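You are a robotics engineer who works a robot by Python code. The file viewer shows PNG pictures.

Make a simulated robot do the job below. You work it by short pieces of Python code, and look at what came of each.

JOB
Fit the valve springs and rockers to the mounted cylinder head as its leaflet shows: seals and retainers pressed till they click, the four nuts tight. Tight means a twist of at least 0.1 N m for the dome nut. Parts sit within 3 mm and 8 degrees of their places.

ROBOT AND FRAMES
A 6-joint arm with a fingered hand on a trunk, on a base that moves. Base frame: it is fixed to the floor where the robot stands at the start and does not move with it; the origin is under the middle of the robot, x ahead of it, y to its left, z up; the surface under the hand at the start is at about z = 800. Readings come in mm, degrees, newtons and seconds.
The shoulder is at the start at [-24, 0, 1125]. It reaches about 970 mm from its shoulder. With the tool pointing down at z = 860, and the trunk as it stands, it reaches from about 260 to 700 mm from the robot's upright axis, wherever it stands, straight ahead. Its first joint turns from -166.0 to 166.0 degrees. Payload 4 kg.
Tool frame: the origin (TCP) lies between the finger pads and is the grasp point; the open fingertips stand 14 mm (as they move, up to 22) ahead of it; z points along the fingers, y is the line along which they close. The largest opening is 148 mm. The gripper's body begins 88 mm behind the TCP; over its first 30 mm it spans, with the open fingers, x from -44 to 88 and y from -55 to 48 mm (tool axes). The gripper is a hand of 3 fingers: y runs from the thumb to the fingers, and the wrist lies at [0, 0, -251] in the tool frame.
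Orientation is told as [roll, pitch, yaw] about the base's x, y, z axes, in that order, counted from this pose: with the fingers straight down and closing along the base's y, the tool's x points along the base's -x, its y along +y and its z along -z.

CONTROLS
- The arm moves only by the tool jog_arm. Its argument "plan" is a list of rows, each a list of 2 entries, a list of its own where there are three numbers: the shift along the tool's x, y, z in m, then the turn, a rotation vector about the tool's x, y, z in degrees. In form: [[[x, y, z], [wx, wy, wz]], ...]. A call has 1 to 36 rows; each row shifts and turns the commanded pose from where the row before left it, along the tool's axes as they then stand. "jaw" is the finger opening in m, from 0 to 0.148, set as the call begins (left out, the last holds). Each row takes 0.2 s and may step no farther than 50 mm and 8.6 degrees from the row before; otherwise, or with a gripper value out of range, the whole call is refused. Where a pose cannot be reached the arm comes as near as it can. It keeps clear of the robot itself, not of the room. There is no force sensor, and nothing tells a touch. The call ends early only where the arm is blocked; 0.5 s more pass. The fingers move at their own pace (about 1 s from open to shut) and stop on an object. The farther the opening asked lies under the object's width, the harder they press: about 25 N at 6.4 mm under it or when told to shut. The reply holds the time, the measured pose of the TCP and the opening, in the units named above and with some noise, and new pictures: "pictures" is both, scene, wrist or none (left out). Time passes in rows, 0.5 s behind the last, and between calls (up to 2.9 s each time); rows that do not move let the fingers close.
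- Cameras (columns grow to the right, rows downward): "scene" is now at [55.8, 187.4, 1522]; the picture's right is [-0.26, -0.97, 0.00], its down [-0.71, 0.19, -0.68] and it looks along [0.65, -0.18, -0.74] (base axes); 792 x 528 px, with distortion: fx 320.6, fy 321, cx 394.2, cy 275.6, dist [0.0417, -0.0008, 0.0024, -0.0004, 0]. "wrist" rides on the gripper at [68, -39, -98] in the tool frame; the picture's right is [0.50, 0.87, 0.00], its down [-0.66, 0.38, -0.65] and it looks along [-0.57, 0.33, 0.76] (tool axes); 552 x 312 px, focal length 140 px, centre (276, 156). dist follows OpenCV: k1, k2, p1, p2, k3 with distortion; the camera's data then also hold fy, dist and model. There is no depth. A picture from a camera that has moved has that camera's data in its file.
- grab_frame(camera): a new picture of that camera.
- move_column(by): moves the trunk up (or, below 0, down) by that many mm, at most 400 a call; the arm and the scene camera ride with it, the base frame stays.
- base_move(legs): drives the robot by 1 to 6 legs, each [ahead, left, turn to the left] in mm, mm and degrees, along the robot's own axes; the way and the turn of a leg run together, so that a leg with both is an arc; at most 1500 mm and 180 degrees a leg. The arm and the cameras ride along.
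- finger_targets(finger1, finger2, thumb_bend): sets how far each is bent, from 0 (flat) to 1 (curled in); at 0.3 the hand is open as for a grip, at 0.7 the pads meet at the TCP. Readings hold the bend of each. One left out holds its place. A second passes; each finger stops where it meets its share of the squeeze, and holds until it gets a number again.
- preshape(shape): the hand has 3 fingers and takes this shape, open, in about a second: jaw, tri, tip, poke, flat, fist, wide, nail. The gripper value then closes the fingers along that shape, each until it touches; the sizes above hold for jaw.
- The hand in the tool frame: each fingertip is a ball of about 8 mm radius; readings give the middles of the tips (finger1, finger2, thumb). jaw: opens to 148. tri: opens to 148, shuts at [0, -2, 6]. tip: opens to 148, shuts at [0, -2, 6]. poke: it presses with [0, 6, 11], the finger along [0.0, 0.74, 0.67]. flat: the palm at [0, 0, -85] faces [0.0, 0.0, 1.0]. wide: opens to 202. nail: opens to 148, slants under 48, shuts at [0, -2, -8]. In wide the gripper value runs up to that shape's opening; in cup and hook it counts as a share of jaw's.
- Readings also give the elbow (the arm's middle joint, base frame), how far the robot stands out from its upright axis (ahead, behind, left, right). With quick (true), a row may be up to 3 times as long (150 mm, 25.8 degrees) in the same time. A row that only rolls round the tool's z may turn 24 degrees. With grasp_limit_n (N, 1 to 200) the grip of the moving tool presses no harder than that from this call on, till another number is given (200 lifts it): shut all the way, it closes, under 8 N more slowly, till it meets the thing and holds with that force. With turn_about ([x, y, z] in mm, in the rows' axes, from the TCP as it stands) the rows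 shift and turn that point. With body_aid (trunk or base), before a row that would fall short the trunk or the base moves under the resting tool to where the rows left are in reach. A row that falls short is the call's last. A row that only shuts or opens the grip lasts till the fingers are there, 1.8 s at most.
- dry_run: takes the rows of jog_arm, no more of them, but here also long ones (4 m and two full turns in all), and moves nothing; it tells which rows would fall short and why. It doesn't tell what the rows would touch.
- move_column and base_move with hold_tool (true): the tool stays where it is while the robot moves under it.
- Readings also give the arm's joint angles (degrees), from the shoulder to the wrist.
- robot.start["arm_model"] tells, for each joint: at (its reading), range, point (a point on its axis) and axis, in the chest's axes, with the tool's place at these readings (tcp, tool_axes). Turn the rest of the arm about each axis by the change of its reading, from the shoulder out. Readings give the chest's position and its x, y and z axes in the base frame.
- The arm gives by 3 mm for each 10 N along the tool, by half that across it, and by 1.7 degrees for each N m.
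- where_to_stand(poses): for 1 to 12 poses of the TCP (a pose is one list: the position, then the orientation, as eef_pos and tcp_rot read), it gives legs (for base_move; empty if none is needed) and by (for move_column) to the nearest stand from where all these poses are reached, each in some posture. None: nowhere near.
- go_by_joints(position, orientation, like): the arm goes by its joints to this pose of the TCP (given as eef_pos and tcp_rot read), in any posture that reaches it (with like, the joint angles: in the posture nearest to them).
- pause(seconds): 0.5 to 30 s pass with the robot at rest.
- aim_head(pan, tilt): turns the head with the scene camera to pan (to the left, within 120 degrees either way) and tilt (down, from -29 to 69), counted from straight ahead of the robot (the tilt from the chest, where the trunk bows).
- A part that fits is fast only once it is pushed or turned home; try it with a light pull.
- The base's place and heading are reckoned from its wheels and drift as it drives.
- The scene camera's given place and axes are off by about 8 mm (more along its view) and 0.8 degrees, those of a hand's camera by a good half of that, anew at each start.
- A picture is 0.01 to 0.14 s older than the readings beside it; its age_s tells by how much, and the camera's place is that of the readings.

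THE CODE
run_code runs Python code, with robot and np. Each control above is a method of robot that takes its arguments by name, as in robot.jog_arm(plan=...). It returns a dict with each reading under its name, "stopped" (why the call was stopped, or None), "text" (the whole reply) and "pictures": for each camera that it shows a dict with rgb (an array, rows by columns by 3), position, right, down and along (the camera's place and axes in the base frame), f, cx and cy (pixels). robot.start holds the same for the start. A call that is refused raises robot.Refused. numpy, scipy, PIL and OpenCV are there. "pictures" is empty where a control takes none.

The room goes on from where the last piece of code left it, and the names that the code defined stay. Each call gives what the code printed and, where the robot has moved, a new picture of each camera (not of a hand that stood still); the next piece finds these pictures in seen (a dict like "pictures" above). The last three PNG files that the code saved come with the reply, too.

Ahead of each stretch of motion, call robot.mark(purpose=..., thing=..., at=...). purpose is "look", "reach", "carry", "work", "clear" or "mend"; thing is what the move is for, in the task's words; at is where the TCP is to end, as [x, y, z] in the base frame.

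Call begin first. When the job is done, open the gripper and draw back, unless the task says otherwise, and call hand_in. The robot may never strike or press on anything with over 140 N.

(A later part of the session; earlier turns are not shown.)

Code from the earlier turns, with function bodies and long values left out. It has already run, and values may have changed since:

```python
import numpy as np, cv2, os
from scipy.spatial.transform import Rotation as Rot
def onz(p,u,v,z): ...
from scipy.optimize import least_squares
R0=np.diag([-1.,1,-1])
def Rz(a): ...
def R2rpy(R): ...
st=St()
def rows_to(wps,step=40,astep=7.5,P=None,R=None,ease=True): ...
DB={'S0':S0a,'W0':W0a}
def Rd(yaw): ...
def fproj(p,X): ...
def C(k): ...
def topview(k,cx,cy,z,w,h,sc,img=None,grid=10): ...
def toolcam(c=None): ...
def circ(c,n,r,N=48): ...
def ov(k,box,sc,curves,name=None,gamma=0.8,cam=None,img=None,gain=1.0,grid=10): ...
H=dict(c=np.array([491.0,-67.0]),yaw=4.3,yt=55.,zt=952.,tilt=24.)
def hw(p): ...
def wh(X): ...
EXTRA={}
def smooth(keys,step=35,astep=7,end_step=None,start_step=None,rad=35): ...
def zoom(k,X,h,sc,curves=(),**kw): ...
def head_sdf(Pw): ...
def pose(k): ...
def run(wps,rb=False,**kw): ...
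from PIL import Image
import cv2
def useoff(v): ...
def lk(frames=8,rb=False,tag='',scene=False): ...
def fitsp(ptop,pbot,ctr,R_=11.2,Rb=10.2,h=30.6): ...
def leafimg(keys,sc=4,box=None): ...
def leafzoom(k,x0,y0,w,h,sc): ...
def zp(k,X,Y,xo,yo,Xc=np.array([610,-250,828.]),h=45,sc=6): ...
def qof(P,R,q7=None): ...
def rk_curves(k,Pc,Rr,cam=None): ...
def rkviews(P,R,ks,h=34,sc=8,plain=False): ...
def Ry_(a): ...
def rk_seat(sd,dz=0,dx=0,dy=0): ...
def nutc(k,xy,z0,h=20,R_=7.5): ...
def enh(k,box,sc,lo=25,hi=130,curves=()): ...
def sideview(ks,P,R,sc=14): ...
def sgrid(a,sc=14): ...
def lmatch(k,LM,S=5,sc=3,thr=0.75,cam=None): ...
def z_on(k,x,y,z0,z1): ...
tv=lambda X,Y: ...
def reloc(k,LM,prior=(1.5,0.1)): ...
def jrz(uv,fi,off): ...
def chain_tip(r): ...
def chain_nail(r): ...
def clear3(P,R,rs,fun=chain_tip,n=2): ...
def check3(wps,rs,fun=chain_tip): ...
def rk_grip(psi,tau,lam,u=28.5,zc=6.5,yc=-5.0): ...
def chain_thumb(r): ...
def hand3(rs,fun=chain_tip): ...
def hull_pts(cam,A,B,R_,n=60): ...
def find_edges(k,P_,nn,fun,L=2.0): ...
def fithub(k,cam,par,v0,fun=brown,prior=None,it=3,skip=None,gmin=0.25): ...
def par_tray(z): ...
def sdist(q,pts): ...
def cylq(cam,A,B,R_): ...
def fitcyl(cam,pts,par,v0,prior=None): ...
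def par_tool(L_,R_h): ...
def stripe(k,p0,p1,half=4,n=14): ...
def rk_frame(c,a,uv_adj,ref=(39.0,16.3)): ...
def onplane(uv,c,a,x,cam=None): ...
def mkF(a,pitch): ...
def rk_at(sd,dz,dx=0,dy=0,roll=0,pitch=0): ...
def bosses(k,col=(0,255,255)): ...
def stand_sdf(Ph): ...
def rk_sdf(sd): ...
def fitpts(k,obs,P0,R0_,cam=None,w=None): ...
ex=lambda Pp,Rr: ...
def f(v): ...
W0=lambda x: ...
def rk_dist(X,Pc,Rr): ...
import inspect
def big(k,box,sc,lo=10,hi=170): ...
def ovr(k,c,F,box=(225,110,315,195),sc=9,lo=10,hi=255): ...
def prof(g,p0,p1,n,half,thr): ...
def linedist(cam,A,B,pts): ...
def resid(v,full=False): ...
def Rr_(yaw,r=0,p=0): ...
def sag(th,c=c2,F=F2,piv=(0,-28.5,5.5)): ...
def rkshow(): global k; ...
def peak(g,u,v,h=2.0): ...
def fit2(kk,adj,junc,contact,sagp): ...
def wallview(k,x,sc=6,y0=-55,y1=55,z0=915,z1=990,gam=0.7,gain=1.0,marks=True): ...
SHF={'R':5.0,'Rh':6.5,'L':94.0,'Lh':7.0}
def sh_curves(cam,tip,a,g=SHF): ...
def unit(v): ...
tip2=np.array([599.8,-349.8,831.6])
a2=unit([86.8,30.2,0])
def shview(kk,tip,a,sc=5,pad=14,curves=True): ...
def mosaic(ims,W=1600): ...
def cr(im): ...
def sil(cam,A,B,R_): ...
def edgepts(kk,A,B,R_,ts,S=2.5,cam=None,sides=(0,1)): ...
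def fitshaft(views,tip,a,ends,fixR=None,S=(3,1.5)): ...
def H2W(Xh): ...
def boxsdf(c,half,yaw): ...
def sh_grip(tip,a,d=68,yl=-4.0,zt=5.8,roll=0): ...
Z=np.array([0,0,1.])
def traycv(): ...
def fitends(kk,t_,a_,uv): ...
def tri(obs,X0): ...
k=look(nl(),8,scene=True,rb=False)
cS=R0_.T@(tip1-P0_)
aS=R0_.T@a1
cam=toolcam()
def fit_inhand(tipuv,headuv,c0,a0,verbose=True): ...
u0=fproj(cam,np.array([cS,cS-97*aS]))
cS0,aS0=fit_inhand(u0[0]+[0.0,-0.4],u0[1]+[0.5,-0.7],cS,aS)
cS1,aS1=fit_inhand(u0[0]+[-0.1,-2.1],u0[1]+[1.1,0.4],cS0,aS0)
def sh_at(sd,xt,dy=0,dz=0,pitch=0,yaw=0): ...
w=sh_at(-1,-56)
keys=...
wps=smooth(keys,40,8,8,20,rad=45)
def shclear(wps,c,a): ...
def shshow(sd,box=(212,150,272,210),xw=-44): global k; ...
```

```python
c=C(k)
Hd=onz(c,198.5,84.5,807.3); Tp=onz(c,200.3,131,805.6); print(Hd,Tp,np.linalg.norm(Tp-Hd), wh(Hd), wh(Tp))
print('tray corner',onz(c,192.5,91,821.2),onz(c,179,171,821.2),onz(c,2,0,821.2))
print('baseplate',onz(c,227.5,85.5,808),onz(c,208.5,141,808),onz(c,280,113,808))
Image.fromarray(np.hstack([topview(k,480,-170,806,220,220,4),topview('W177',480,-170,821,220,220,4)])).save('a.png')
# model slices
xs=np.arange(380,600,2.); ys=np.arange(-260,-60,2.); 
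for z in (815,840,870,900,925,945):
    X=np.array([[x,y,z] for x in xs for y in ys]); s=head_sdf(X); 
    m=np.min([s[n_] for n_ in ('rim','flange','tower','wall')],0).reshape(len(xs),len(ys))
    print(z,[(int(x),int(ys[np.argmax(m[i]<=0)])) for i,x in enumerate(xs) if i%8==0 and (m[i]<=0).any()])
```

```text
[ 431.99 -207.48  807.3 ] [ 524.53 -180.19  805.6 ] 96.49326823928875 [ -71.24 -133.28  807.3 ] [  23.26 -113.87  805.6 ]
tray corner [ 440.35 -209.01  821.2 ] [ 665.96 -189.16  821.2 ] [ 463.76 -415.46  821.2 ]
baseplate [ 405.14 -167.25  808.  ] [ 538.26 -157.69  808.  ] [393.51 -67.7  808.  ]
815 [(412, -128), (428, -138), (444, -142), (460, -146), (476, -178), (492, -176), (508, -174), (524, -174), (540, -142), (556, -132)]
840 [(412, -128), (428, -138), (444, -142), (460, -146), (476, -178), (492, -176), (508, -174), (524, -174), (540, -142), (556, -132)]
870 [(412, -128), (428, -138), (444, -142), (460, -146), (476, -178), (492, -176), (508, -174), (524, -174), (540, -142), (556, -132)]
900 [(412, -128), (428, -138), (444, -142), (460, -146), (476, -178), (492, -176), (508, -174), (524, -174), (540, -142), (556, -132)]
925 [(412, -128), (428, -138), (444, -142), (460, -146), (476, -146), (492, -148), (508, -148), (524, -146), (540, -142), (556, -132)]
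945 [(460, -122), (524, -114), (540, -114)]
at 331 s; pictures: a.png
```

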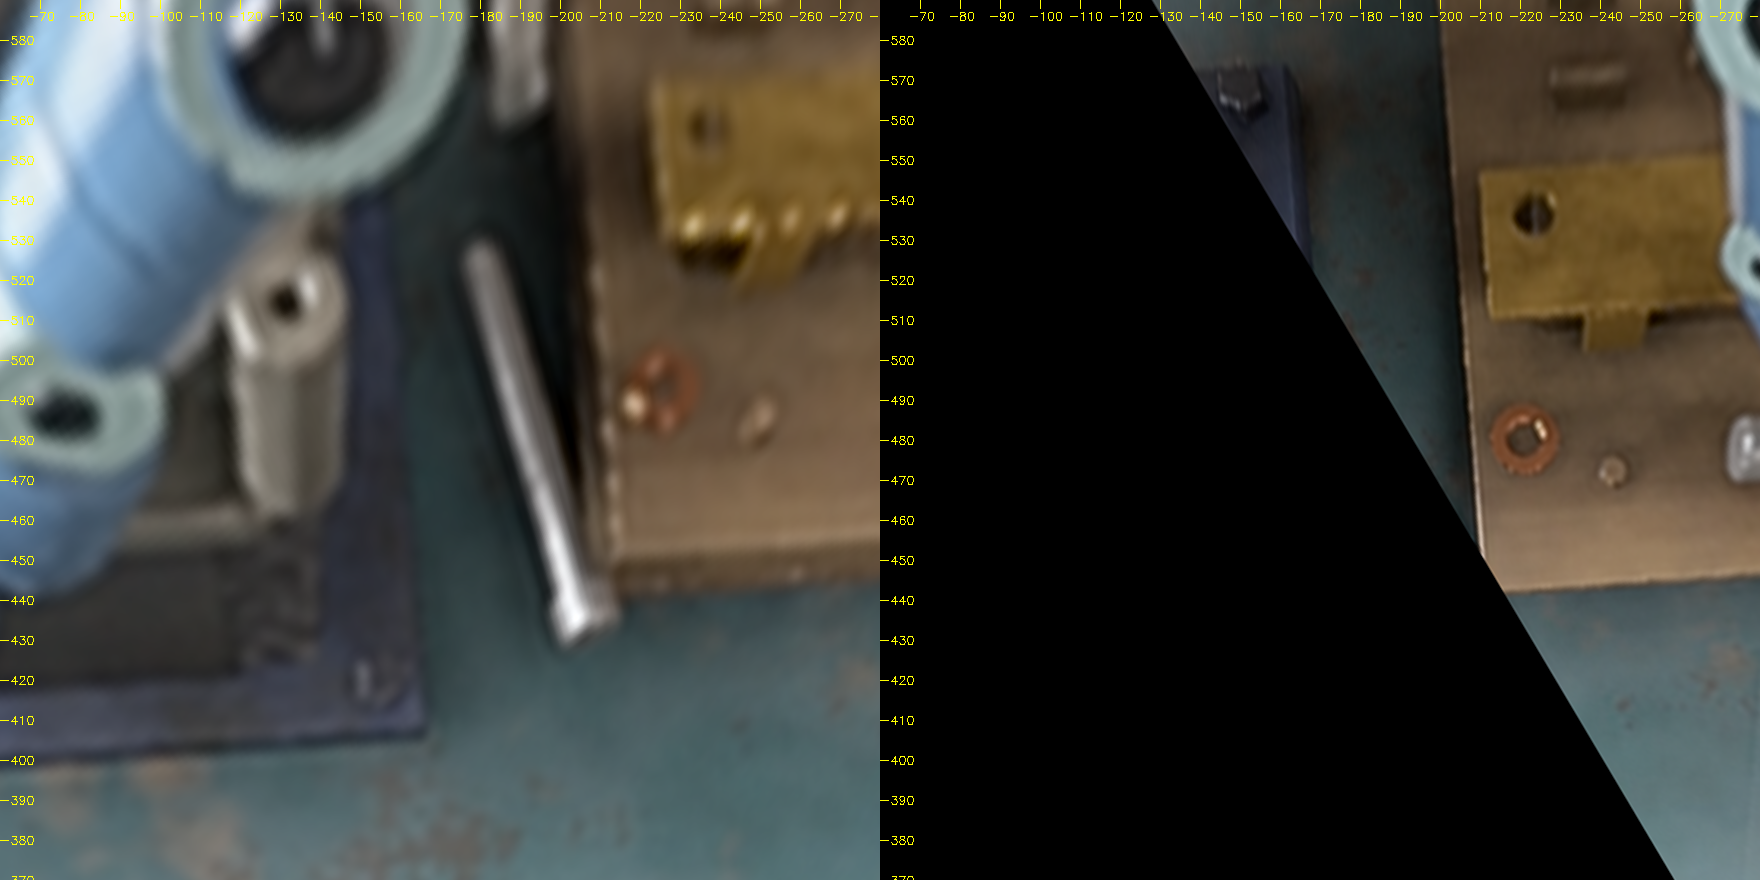

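```python
print('corner boss',onz(c,223.3,138.3,927), 'flange',onz(c,190.5,140.5,900),onz(c,190.5,140.5,880))
for r_ in (8,12,15,20): print(r_,np.round(chain_nail(r_),1).tolist(),np.round(chain_tip(r_),1).tolist())
EXTRA['traybox']=boxsdf(np.array([440.35,-209.01,811])+Rz(5.2)@np.array([113,-104,0]),np.array([113,104,10.2]),5.2)
EXTRA['base']=boxsdf(np.r_[H['c'],804]+[0,0,0],np.array([94,90.5,4]),H['yaw'])
cb=onz(c,223.3,138.3,927)
EXTRA['cboss']=lambda Xh:np.maximum(np.linalg.norm(H2W(Xh)[:,:2]-cb[:2],axis=1)-7,H2W(Xh)[:,2]-927)
HdF,TpF=Hd.copy(),Tp.copy(); aF=unit(TpF-HdF); lF=unit(np.cross(Z,aF))
def lean(yaw,dirn,ang): return Rot.from_rotvec(np.radians(ang)*np.array([-np.sin(np.radians(dirn)),np.cos(np.radians(dirn)),0])).as_matrix()@Rd(yaw)
TB=np.array([0,-8,6.5])
def hook(s,e,dz,R): return (HdF+s*aF+e*lF+Z*(np.sqrt(13**2-e*e)+dz)-R@TB,R,50)
for yw,dr,an in ((-60,210,12),(-60,225,15),(-60,240,15),(-66,225,15),(-66,215,20)):
    Rh=lean(yw,dr,an); w=hook(16,4.5,0,Rh); print(yw,dr,an,w[0].round(1),clear3(w[0],w[1],(7,7,8),chain_tip,5))
```

```text
corner boss [ 410.65 -136.08  927.  ] flange [ 464.15 -171.58  900.  ] [ 485.07 -175.75  880.  ]
8 [[35.0, -92.0], [51.2, -42.4], [29.0, -18.3], [8.0, -8.1]] [[35.0, -92.0], [41.0, -41.0], [27.0, -12.1], [8.0, 5.8]]
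12 [[35.0, -92.0], [53.4, -43.6], [33.0, -18.3], [12.0, -8.1]] [[35.0, -92.0], [43.7, -41.6], [29.3, -12.8], [12.0, 5.8]]
15 [[35.0, -92.0], [55.1, -44.6], [36.0, -18.3], [15.0, -8.1]] [[35.0, -92.0], [45.7, -42.0], [31.1, -13.4], [15.0, 5.8]]
20 [[35.0, -92.0], [57.8, -46.1], [41.0, -18.3], [20.0, -8.1]] [[35.0, -92.0], [49.1, -42.8], [34.0, -14.3], [20.0, 5.8]]
-60 210 12 [ 451.7 -195.4  827.2] [(-0.2, 'traybox', 'f1l2'), (5.0, 'rim', 'f0l0'), (10.9, 'flange', 'f0l1'), (17.9, 'plate', 'f1l1'), (19.5, 'base', 'f0l2')]
-60 225 15 [ 451.6 -196.   827.5] [(-0.6, 'traybox', 'f1l2'), (9.3, 'rim', 'f0l0'), (11.2, 'flange', 'f0l2'), (17.4, 'plate', 'f1l1'), (20.9, 'base', 'f0l2')]
-60 240 15 [ 452.  -196.3  827.3] [(-1.6, 'traybox', 'f1l2'), (10.3, 'flange', 'f0l1'), (11.1, 'rim', 'f0l0'), (15.2, 'plate', 'f1l1'), (21.2, 'base', 'f0l2')]
-66 225 15 [ 452.  -196.8  827.4] [(-2.0, 'traybox', 'f1l2'), (8.3, 'flange', 'f0l1'), (9.5, 'rim', 'f0l0'), (18.5, 'plate', 'f1l1'), (21.7, 'base', 'f0l2')]
-66 215 20 [ 451.2 -196.9  828. ] [(-1.3, 'traybox', 'f1l2'), (10.6, 'flange', 'f0l2'), (11.3, 'rim', 'f0l0'), (21.6, 'plate', 'f1l1'), (22.3, 'base', 'f0l2')]
at 331 s; pictures: none, as the robot has not moved
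```

```python
res=[]
for yw in (-65,-58,-50,-44,-38):
    for dr in (180,195,210,225,240):
        for an in (8,14,20,26):
            Rh=lean(yw,dr,an); w=hook(15.5,4.5,-0.5,Rh); cl=clear3(w[0],w[1],(7,7,8),chain_tip,8); d={}
            for v,n_,p in cl: d.setdefault(n_,(v,p))
            b2=w[0]+Rh@np.array([-6.2,3.3,6.5])-HdF; gap=np.linalg.norm(b2-aF*(b2@aF))-13
            oth=min(v for n_,(v,p) in d.items() if n_!='traybox')
            res.append((round(min(d['traybox'][0],oth-7,gap),1),yw,dr,an,d['traybox'],oth,round(gap,1)))
for r_ in sorted(res,reverse=True)[:8]: print(r_)
```

```text
(-0.1, -65, 195, 26, (-0.1, 'f2l2'), 8.4, np.float64(4.2))
(-0.5, -50, 195, 20, (-0.5, 'f2l2'), 6.8, np.float64(3.6))
(-0.5, -58, 195, 26, (-0.5, 'f2l2'), 8.3, np.float64(4.5))
(-0.6, -38, 210, 8, (-0.6, 'f2l2'), 6.7, np.float64(2.0))
(-0.6, -50, 210, 14, (-0.6, 'f2l2'), 7.2, np.float64(2.2))
(-0.6, -58, 225, 14, (-0.6, 'f1l2'), 8.8, np.float64(1.3))
(-0.6, -58, 210, 14, (-0.2, 'f2l2'), 6.4, np.float64(1.8))
(-0.7, -38, 195, 14, (-0.7, 'f2l2'), 7.6, np.float64(3.2))
at 331 s; pictures: none, as the robot has not moved
```

```python
Rh=lean(-61,200,24); w=hook(16,5,12,Rh); print(w[0],R2rpy(Rh),clear3(*hook(16,5,0,Rh)[:2],(7,7,8),chain_tip,4))
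useoff((0.5,-1.5,1.0))
keys=[(st.P.copy(),st.R.copy()),(np.array([372,-165,945.]),lean(-25,200,8)),(w[0]+[-28,-10,42],lean(-58,200,22)),w[:2]]
wps=smooth(keys,40,8,10,20,rad=45)
for w_ in wps: print(w_[0].round(1),np.round(R2rpy(w_[1]),1))
check3(wps,(7,7,8),chain_tip)
rows,_=rows_to(wps,50,8.5); print(robot.dry_run(plan=rows)['text'])
```

```text
[ 449.79 -195.42  840.17] [ 23.74  -3.65 -61.77] [(0.2, 'traybox', 'f2l2'), (8.5, 'rim', 'f0l0'), (12.8, 'flange', 'f0l2'), (15.3, 'cboss', 'f0l0')]
[ 369.7 -114.8  957.3] [ 1.2 -3.1 -2.2]
[ 370.5 -131.9  953.1] [  2.6  -4.1 -10. ]
[ 372.5 -147.7  947.8] [  4.1  -5.  -17.9]
[ 376.8 -161.3  940.4] [  5.9  -5.7 -25.7]
[ 384.5 -173.8  929.5] [  9.4  -6.2 -33.2]
[ 394.8 -183.5  916.3] [ 13.   -6.3 -40.7]
[ 405.8 -192.4  902.4] [ 16.6  -5.9 -48.1]
[ 416.8 -199.6  888.1] [ 20.   -5.  -55.5]
[ 431.4 -201.5  867.7] [ 22.3  -4.2 -59.9]
[ 442.9 -197.9  850.6] [ 23.2  -3.9 -61. ]
[ 449.8 -195.4  840.2] [ 23.7  -3.6 -61.8]
rows 11 min clear (6.6, 'traybox', 'f2l2') at row 10
every row is in reach
fingertips at the last pose, as now bent (base frame): [[454.0, -190.0, 835.0], [460.0, -200.0, 836.0], [448.0, -200.0, 831.0]]
at 331 s; pictures: scene, wrist
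```

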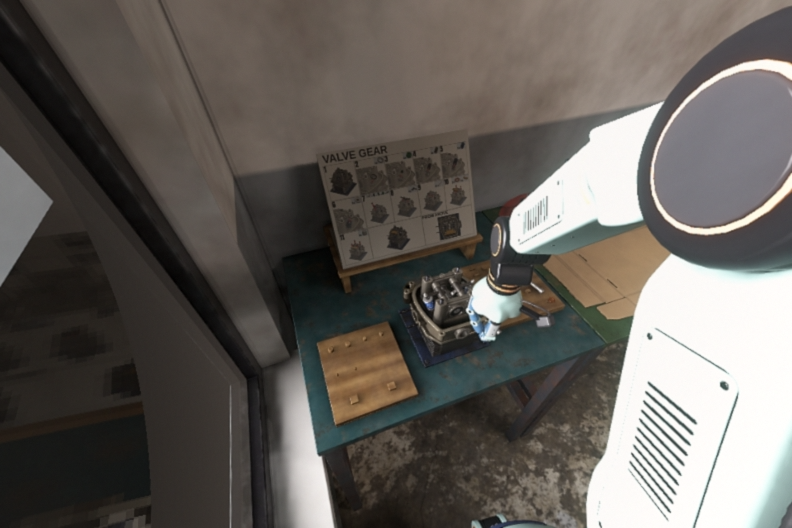

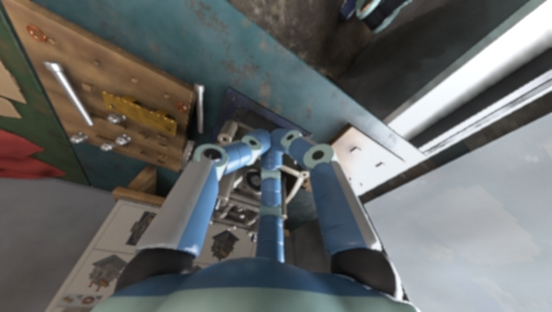

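```python
robot.mark(purpose="mend", thing="shaft", at=[float(x) for x in hook(16,5,0,Rh)[0]])
r=run(wps,jaw=0.0,grasp_limit_n=10)
k=lk(12,tag='hook above',scene=True); P,R=pose(k)
tb=np.array([[440.35,-209.01,821.2],[666,-189.2,821.2]]); tb2=np.array([[440.35,-209.01,800.6],[440.35,-209.01,821.2],[463.8,-415.5,821.2]])
def slotcv(kk): return traycv()+[(tb,(255,255,0)),(tb2,(255,255,0))]+sh_curves(C(kk),HdF+97*aF,aF)
Image.fromarray(np.hstack([ov(k,(200,70,330,200),6,slotcv(k)),ov(k,(200,70,330,200),6,[])])).save('a.png')
ks='S'+k[1:]
Image.fromarray(np.hstack([zoom(ks,HdF,25,15,slotcv(ks)),zoom(ks,HdF,25,15,[])])).save('c.png')
b=P+R@TB-HdF; print('thumb ball s,e,z',b@aF,b@lF,b[2])
```

```text
t 333.4 pos [451.4, -198.8, 841.6] rot [23.7, -3.8, -61.5] w 0.2 stop None | err [ 1.61 -3.38  1.43] aerr [-0.15 -0.04  0.26] | q [31.2, 35.9, 0.0, 115.6, 75.9, 22.9, -131.3]
  tips [[5.7, 2.7, 7.2], [-5.8, 1.7, 7.1], [0.3, -6.9, 5.8]] [0.7, 0.7, 0.7]
  loc W183 [-0.98  0.21 -1.48  0.    0.01  0.13] n {'table': 43, 'leaf': 1} med 0.53 sd [0.11 0.17 0.3 ]
  true [ 450.15 -196.19  841.48] true-cmd [ 0.36 -0.77  1.31] [-0.15 -0.1   0.24]
  raw offset [ 0.86 -2.27  2.31] hook above
thumb ball s,e,z 15.69267011895856 4.110503449577696 25.02363734663743
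at 333 s; pictures: scene, wrist, a.png, c.png
```

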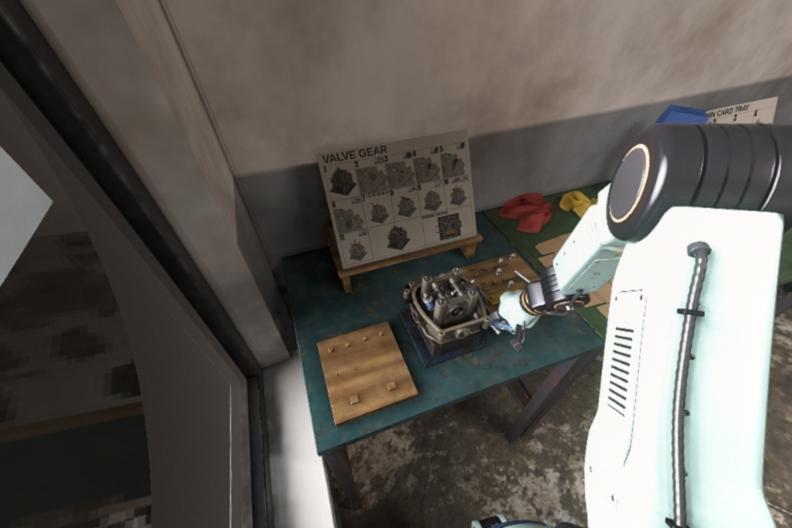

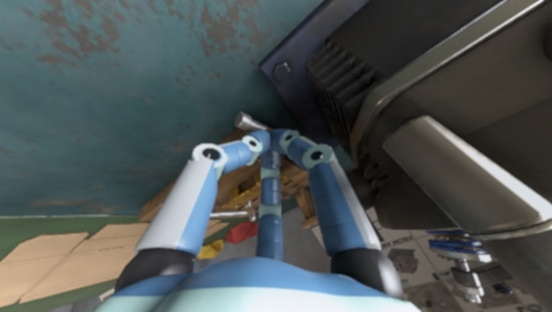

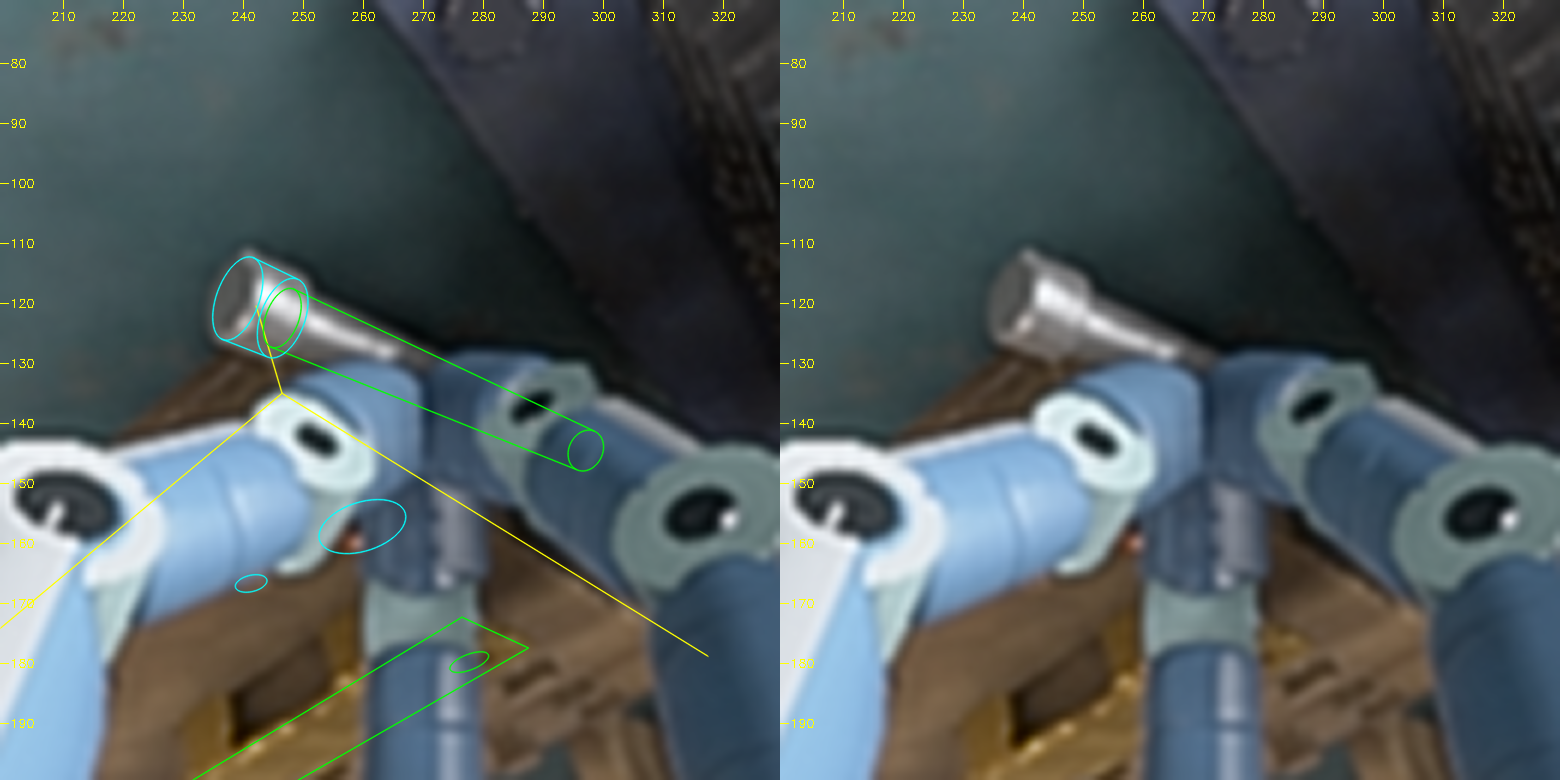

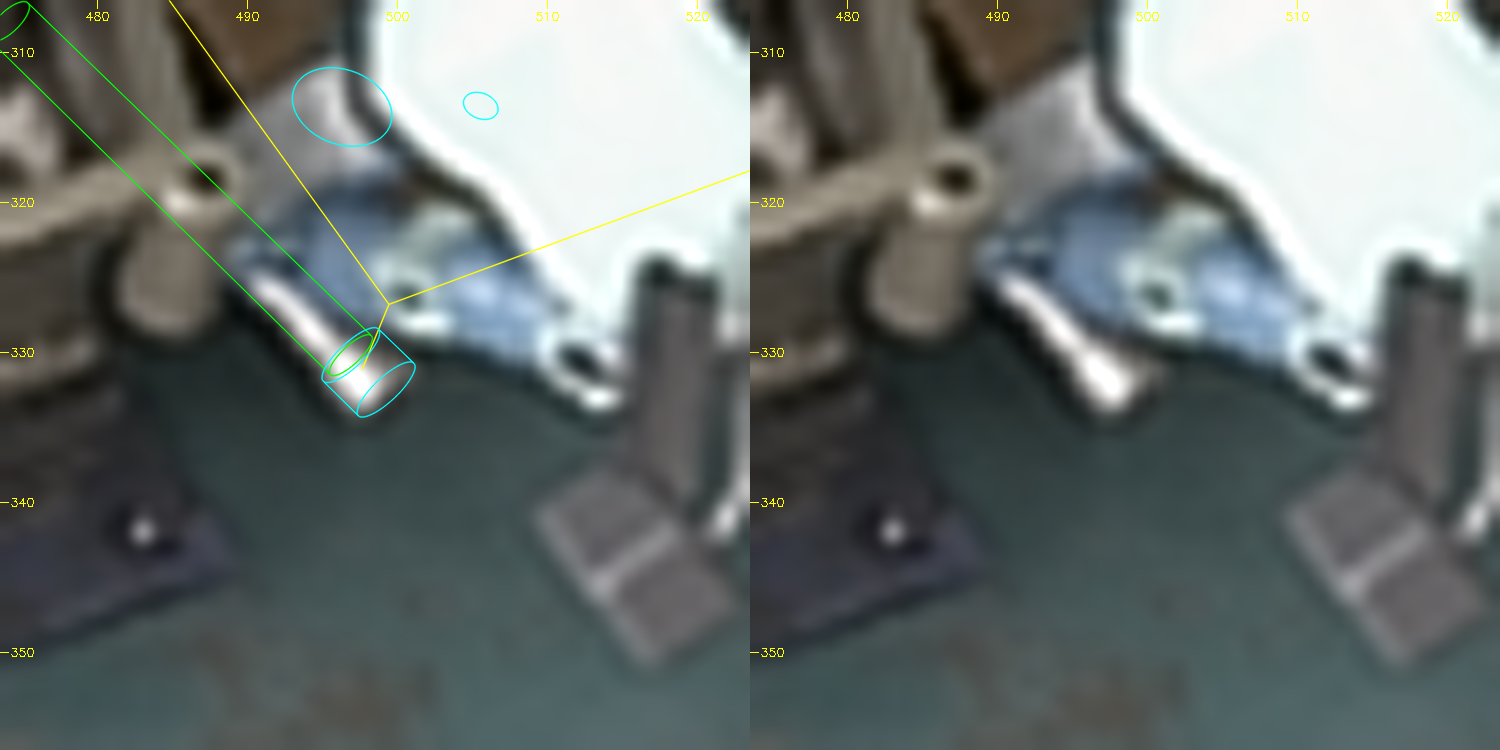

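```python
useoff((0.9,-2.2,2.5))
r=run([hook(16,5,4,Rh),hook(16,4.8,-1.2,Rh)])
k=lk(8,tag='hook on'); P,R=pose(k); b=P+R@TB-HdF; print('thumb ball s,e,z',b@aF,b@lF,b[2], 'dist to axis',np.hypot(b@lF,b[2]+0.3))
Image.fromarray(np.hstack([ov(k,(210,90,320,190),7,slotcv(k)),ov(k,(210,90,320,190),7,[])])).save('a.png')
```

```text
t 334.0 pos [451.0, -197.1, 827.3] rot [23.9, -4.0, -61.5] w 0.2 stop None | err [ 1.15 -1.49  0.25] aerr [-0.23 -0.31  0.28] | q [31.0, 37.7, 0.0, 115.5, 80.5, 22.5, -136.0]
  tips [[5.7, 2.7, 7.2], [-5.6, 2.6, 6.8], [0.3, -6.9, 5.8]] [0.7, 0.7, 0.7]
  loc W184 [ 0.02  0.51 -0.04 -0.    0.    0.02] n {'table': 40} med 0.52 sd [0.18 0.18 0.31]
  true [ 449.68 -194.3   828.08] true-cmd [-0.17  1.31  1.03] [-0.25 -0.28  0.3 ]
  raw offset [ 0.73 -0.89  3.53] hook on
thumb ball s,e,z 16.041344059185505 6.027311137014244 11.619685576710935 dist to axis 13.356922691624245
at 334 s; pictures: scene, wrist, a.png
```

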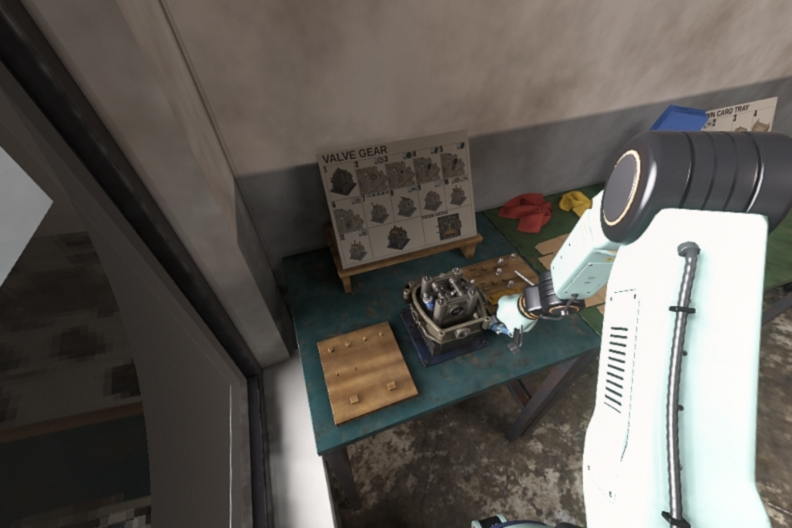

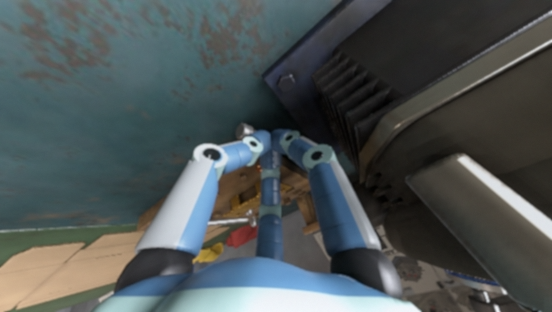

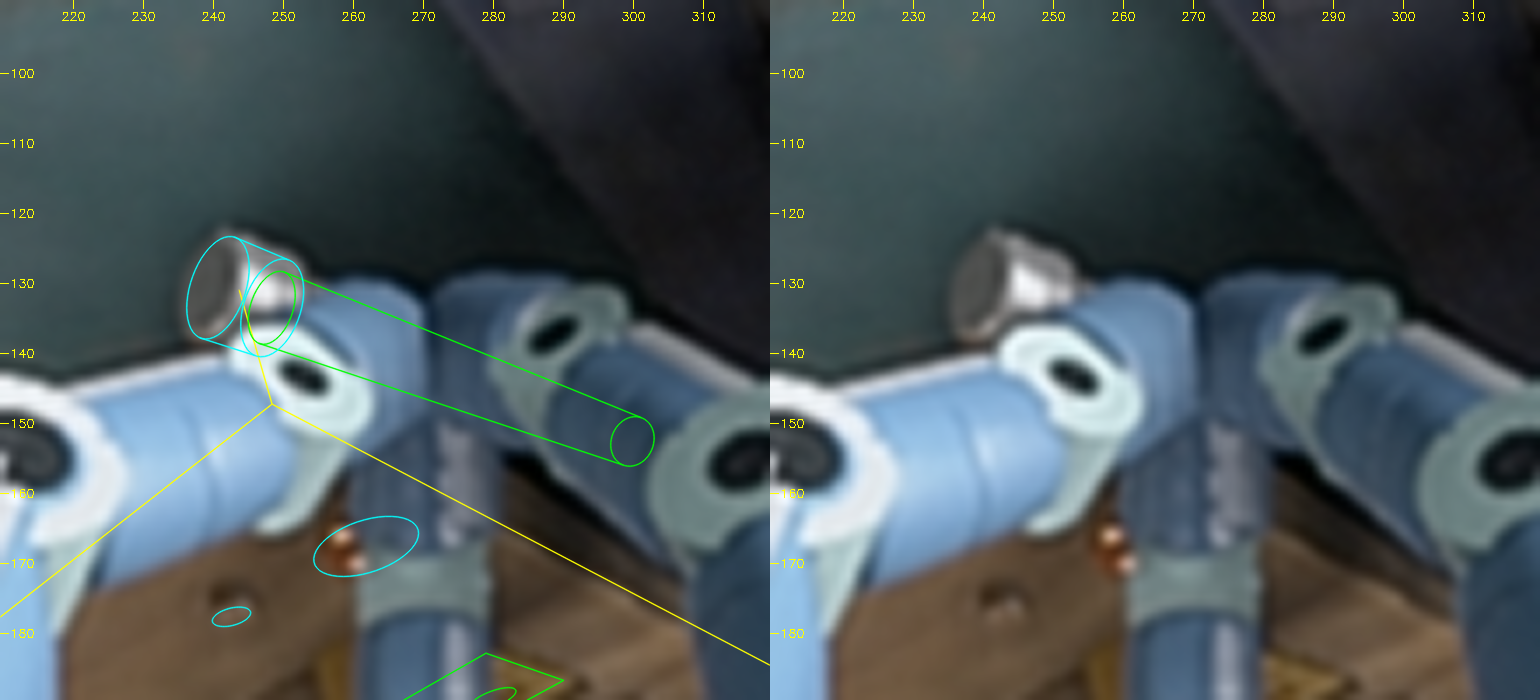

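```python
def hk(s,e,z,R=None): R=Rh if R is None else R; return (HdF+s*aF+e*lF+Z*z-R@TB,R,50)
r=run([hk(12,4.5,10.5),hk(6,3.6,10.6),hk(0,2.0,10.9),hk(-8,0.3,11.1)])
k=lk(8,tag='drag',scene=True); P,R=pose(k); b=P+R@TB-HdF; print('thumb ball s,e,z',b@aF,b@lF,b[2])
def slot2(kk,Hd,a): return [(tb,(255,255,0)),(tb2,(255,255,0))]+sh_curves(C(kk),Hd+97*a,a)
Image.fromarray(np.hstack([ov(k,(210,90,340,190),6,slot2(k,HdF-21*aF,aF)),ov(k,(210,90,340,190),6,[])])).save('a.png')
ks='S'+k[1:]
Image.fromarray(np.hstack([zoom(ks,HdF,25,15,slot2(ks,HdF-21*aF,aF)),zoom(ks,HdF,25,15,[])])).save('c.png')
```

```text
t 335.3 pos [430.9, -205.0, 828.1] rot [23.9, -3.9, -61.4] w 0.2 stop None | err [2.79 1.71 0.41] aerr [-0.14 -0.26  0.38] | q [33.4, 37.1, 0.0, 117.8, 82.6, 23.4, -140.9]
  tips [[5.8, 3.8, 6.7], [-4.7, 3.9, 6.8], [-0.7, -6.2, 6.0]] [0.7, 0.7, 0.7]
  loc W185 [-0.08  0.8  -0.08  0.02  0.   -0.02] n {'table': 22} med 0.48 sd [0.19 0.16 0.3 ]
  true [ 430.59 -203.56  828.13] true-cmd [2.48 3.15 0.43] [-0.03 -0.28  0.52]
  raw offset [3.38 0.95 2.93] drag
thumb ball s,e,z -4.872445340260823 2.5628762658865223 11.65692843909278
at 335 s; pictures: scene, wrist, a.png, c.png
```

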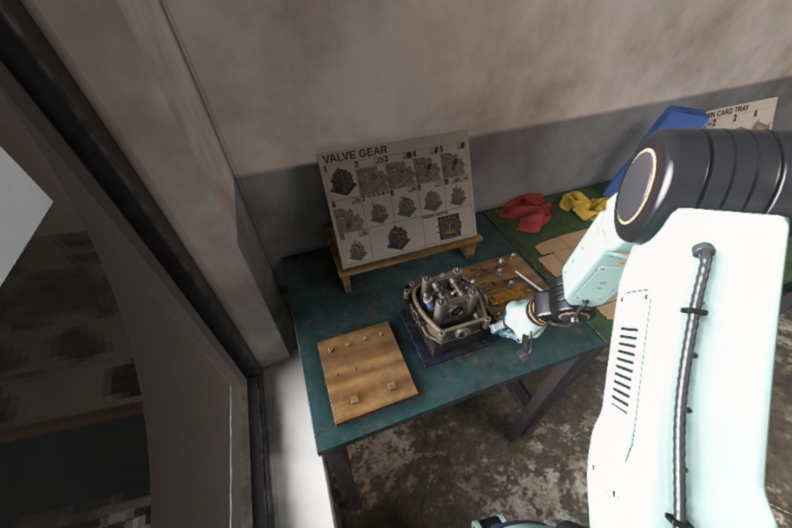

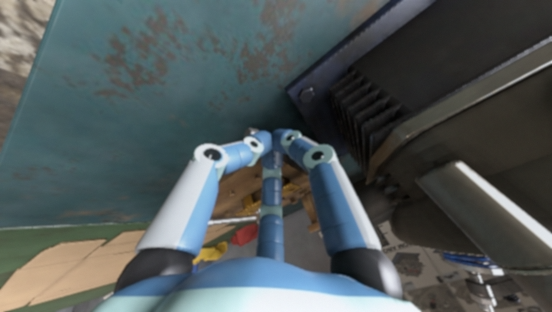

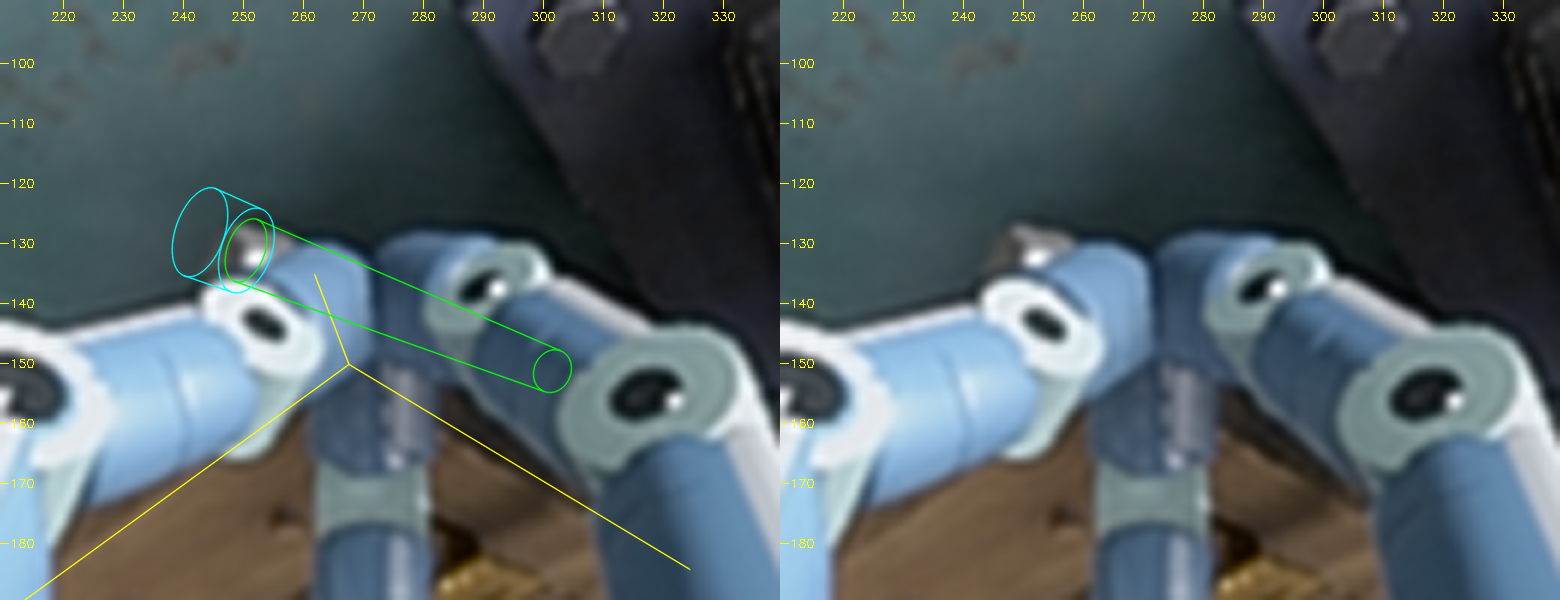

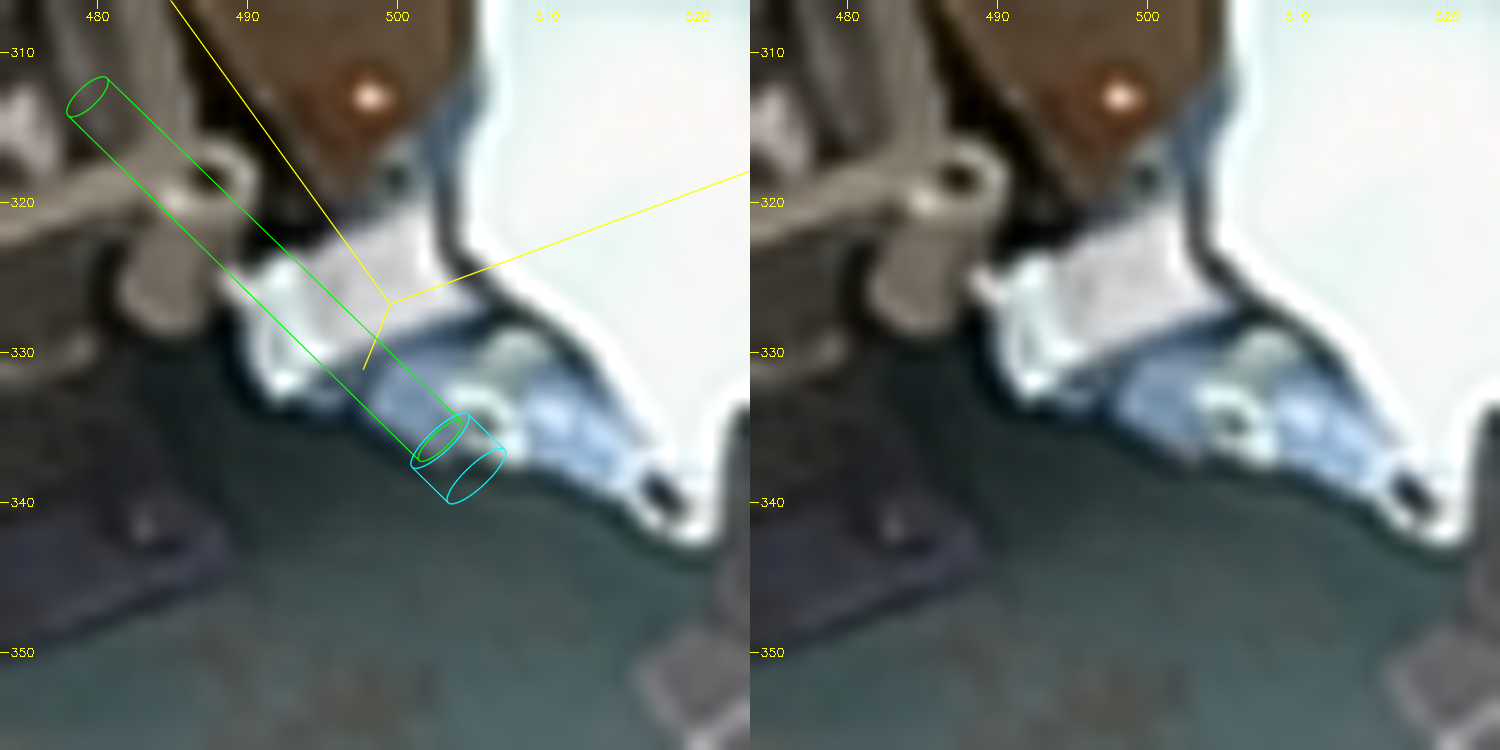

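```python
def hdfit(kk,uv,a,Hd0):
    """uv: topmost point of the head's rear rim in the picture"""
    c=C(kk)
    def top(Hd): q=fproj(c,circ(Hd,a,7.0)); return q[q[:,1].argmin()]
    o=least_squares(lambda v:top(np.r_[v,807.4])-uv,Hd0[:2],diff_step=1e-3); return np.r_[o.x,807.4]
print(hdfit('W184',np.array([242,122.5]),aF,HdF),HdF)
a3=Rz(9)@aF; Hd3=hdfit(k,np.array([249.5,127.2]),a3,HdF-15*aF); print(Hd3,(Hd3-HdF)@aF,(Hd3-HdF)@lF)
X=onz(C('S185'),489,325.5,808); X0=onz(C('S183'),491,325.8,808); print(X,(X-HdF)@aF,(X-HdF)@lF, '| before',(X0-HdF)@aF,(X0-HdF)@lF)
Image.fromarray(np.hstack([ov(k,(225,110,305,170),10,slot2(k,Hd3,a3)),ov(k,(225,110,305,170),10,[],gamma=0.6)])).save('a.png')
```

```text
[ 431.03 -207.55  807.4 ] [ 431.99 -207.48  807.3 ]
[ 422.15 -215.09  807.4 ] -11.587968805723762 -4.514215097624713
[ 458.74 -191.24  808.  ] 30.23543530598658 8.012604921465362 | before 26.589162240408978 3.9357788778849954
at 335 s; pictures: a.png
```

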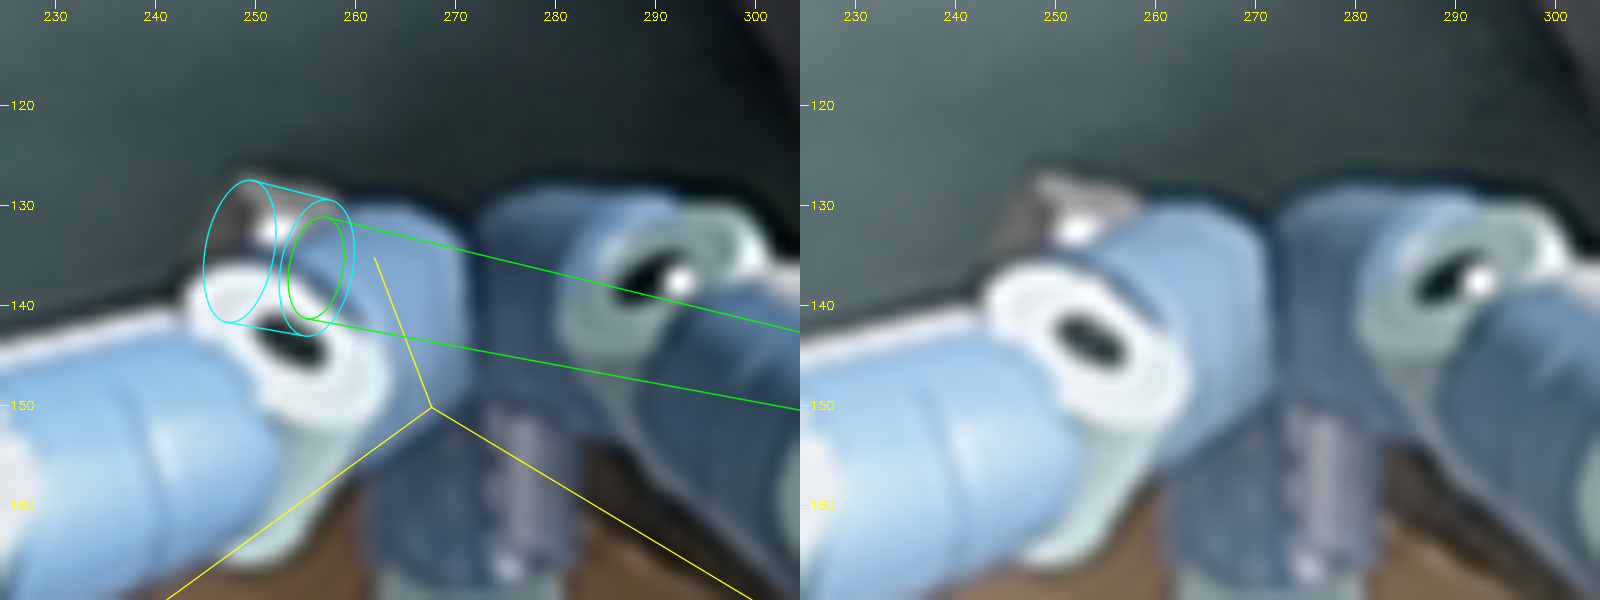

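```python
a3=np.array([np.cos(np.radians(28)),np.sin(np.radians(28)),0]); l3=np.cross(Z,a3); Hd3=np.array([422.0,-215.0,807.4])
PB=np.array([0,3.2,6.8])
Rs_=lean(-75,200,3)
def strad(s,e,z,R=Rs_): return (Hd3+s*a3+e*l3+Z*z-R@PB,R,50)
w=strad(10,0,13.2); print(w[0],clear3(w[0],w[1],(6.5,6.5,7),chain_tip,4))
for nm,b in (('f1',[5.7,3,7]),('f2',[-5.4,3,6.9]),('th',[0,-6.6,6])):
    q=w[0]+Rs_@np.array(b)-Hd3; print(nm,q@a3,q@l3,q[2])
useoff((2.0,-0.5,2.5))
wps=[(st.P+[0,0,5],st.R,50),(strad(12,2,21,lean(-66,200,17))),strad(11,0.5,20.5,lean(-71,200,10)),strad(10,0,19)]
for w_ in wps: print(w_[0].round(1))
check3(wps,(6.5,6.5,7),chain_tip)
r=run(wps)
k=lk(8,tag='straddle above'); P,R=pose(k); b=P+R@PB-Hd3; print('pair s,e,z',b@a3,b@l3,b[2])
Image.fromarray(np.hstack([ov(k,(225,100,325,180),8,slot2(k,Hd3,a3)),ov(k,(225,100,325,180),8,[],gamma=0.6)])).save('a.png')
```

```text
[ 427.41 -211.25  827.22] [(-0.9, 'traybox', 'f1l2'), (19.6, 'cboss', 'cam'), (20.1, 'rim', 'f0l0'), (23.6, 'flange', 'f0l0')]
f1 11.097308510274456 5.5974995807264465 13.015846593714286
f2 8.596482069036055 -5.217464282178047 13.065078238749493
th 0.42296130821710914 2.208485278593545 13.487962966941609
[ 429.2 -205.   832.7]
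[ 427.  -209.5  834. ]
[ 427.4 -210.8  834. ]
[ 427.4 -211.3  833. ]
rows 4 min clear (0.8, 'traybox', 'f1l2') at row 0
t 336.9 pos [428.4, -214.7, 831.9] rot [3.3, 0.4, -74.9] w 0.2 stop None | err [ 0.99 -3.45 -1.12] aerr [ 0.21 -0.26  0.09] | q [26.5, 37.8, 0.0, 106.3, 12.7, 27.5, -52.4]
  tips [[5.8, 2.7, 6.8], [-5.6, 3.8, 6.3], [-0.1, -7.5, 5.6]] [0.7, 0.7, 0.7]
  loc W186 [-0.31  0.77 -0.13  0.01  0.01  0.01] n {'table': 12} med 0.62 sd [0.22 0.33 0.67]
  true [ 427.94 -212.24  832.3 ] true-cmd [ 0.53 -0.99 -0.72] [ 0.2  -0.17 -0.02]
  raw offset [ 2.53 -1.49  1.78] straddle above
pair s,e,z 10.033595053639516 -1.1126237053989385 18.29133271656815
at 337 s; pictures: scene, wrist, a.png
```

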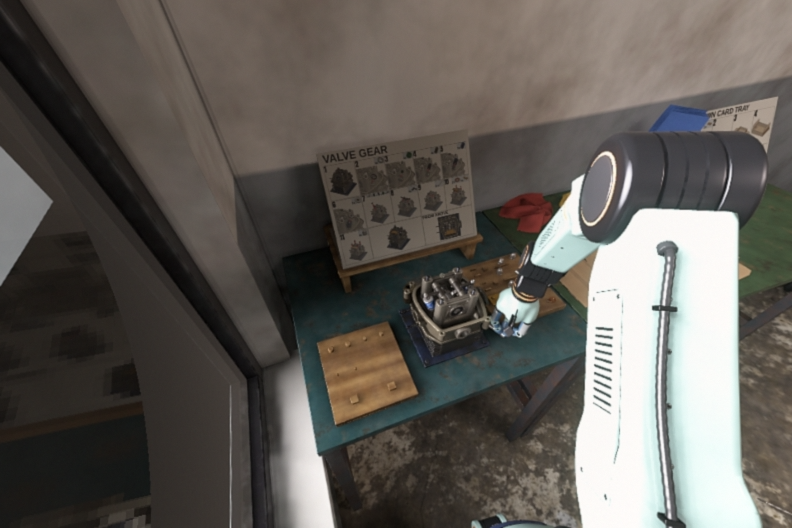

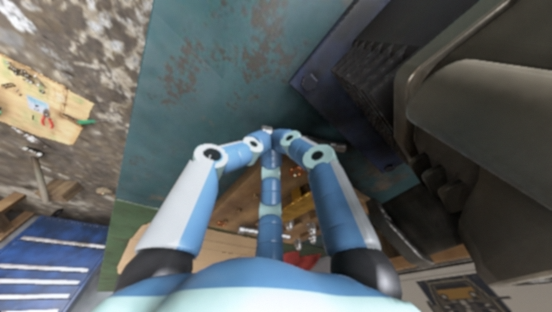

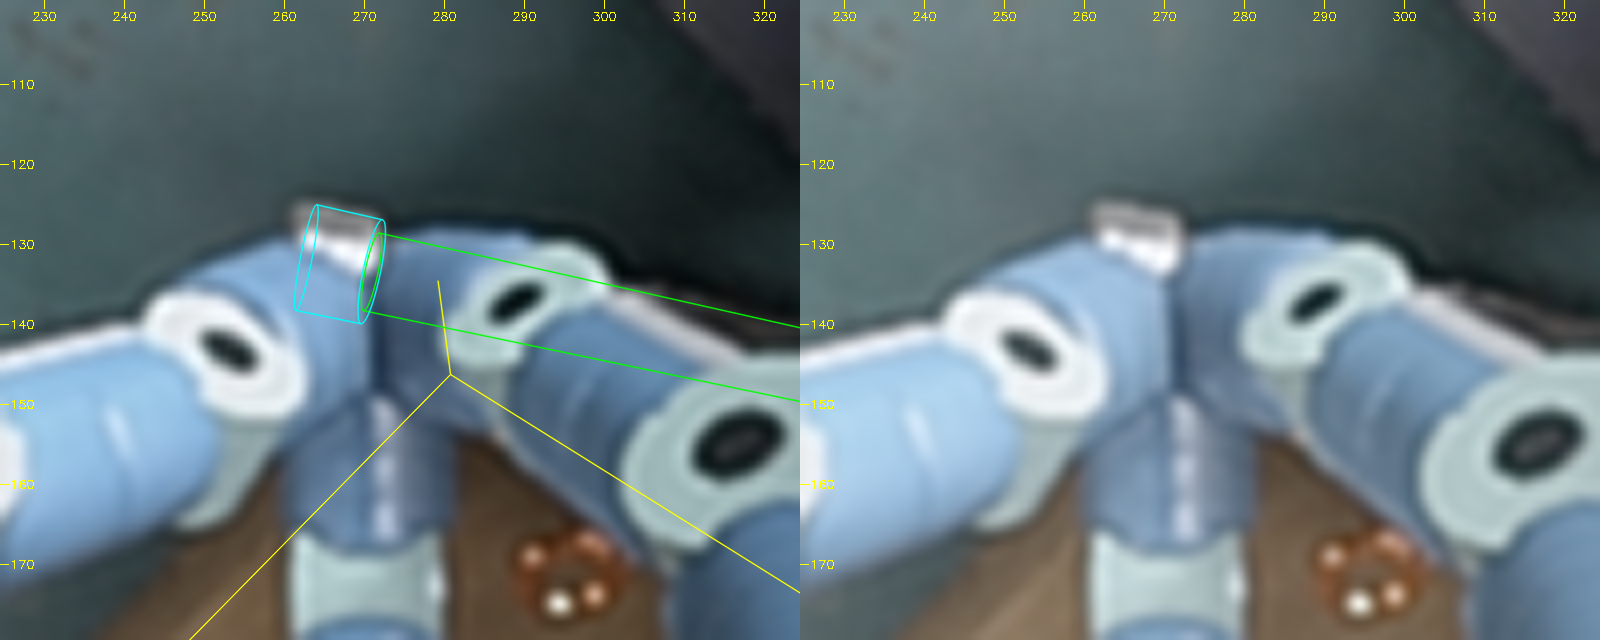

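```python
Rs_=lean(-75,20,3)
useoff((2.5,-1.2,2.8))
w0=strad(10.3,0,11.6,Rs_); print(clear3(w0[0],w0[1],(6.5,6.5,7),chain_tip,4))
dd=-np.array([np.cos(np.radians(20)),np.sin(np.radians(20)),0])
wps=[strad(10.3,0,15,lean(-75,20,0)),w0]+[(w0[0]+d*dd,Rs_,50) for d in (3,9,17,26,35,42,46)]
r=run(wps)
k=lk(8,tag='dragged',scene=True); P,R=pose(k); b=P+R@PB; print('pair',b)
Hd4=Hd3+46*dd; a4=np.array([np.cos(np.radians(24)),np.sin(np.radians(24)),0])
Image.fromarray(np.hstack([ov(k,(225,100,365,180),5,slot2(k,Hd4,a4)),ov(k,(225,100,365,180),5,[],gamma=0.6)])).save('a.png')
ks='S'+k[1:]
Image.fromarray(np.hstack([zoom(ks,Hd4+30*a4,30,12,slot2(ks,Hd4,a4)),zoom(ks,Hd4+30*a4,30,12,[])])).save('c.png')
```

```text
[(-2.8, 'traybox', 'f1l2'), (7.7, 'cboss', 'cam'), (13.0, 'flange', 'palm'), (17.4, 'rim', 'f0l0')]
t 339.2 pos [386.0, -229.8, 827.9] rot [-2.9, -0.5, -75.0] w 0.2 stop None | err [ 0.88 -3.2   1.94] aerr [-0.21 -0.15 -0.01] | q [27.9, 37.2, 0.0, 109.1, 2.6, 28.8, -45.0]
  tips [[5.8, 2.7, 6.8], [-5.9, 3.0, 7.5], [-0.1, -7.5, 5.6]] [0.7, 0.7, 0.7]
  loc W187 [ 0.68  0.12  0.22  0.   -0.01 -0.01] n {'table': 13} med 0.46 sd [0.23 0.21 0.5 ]
  true [ 384.71 -227.28  828.21] true-cmd [-0.41 -0.68  2.25] [-0.16 -0.08 -0.01]
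  raw offset [ 2.09 -1.88  5.05] dragged
pair [ 387.47 -226.6   821.25]
at 339 s; pictures: scene, wrist, a.png, c.png
```

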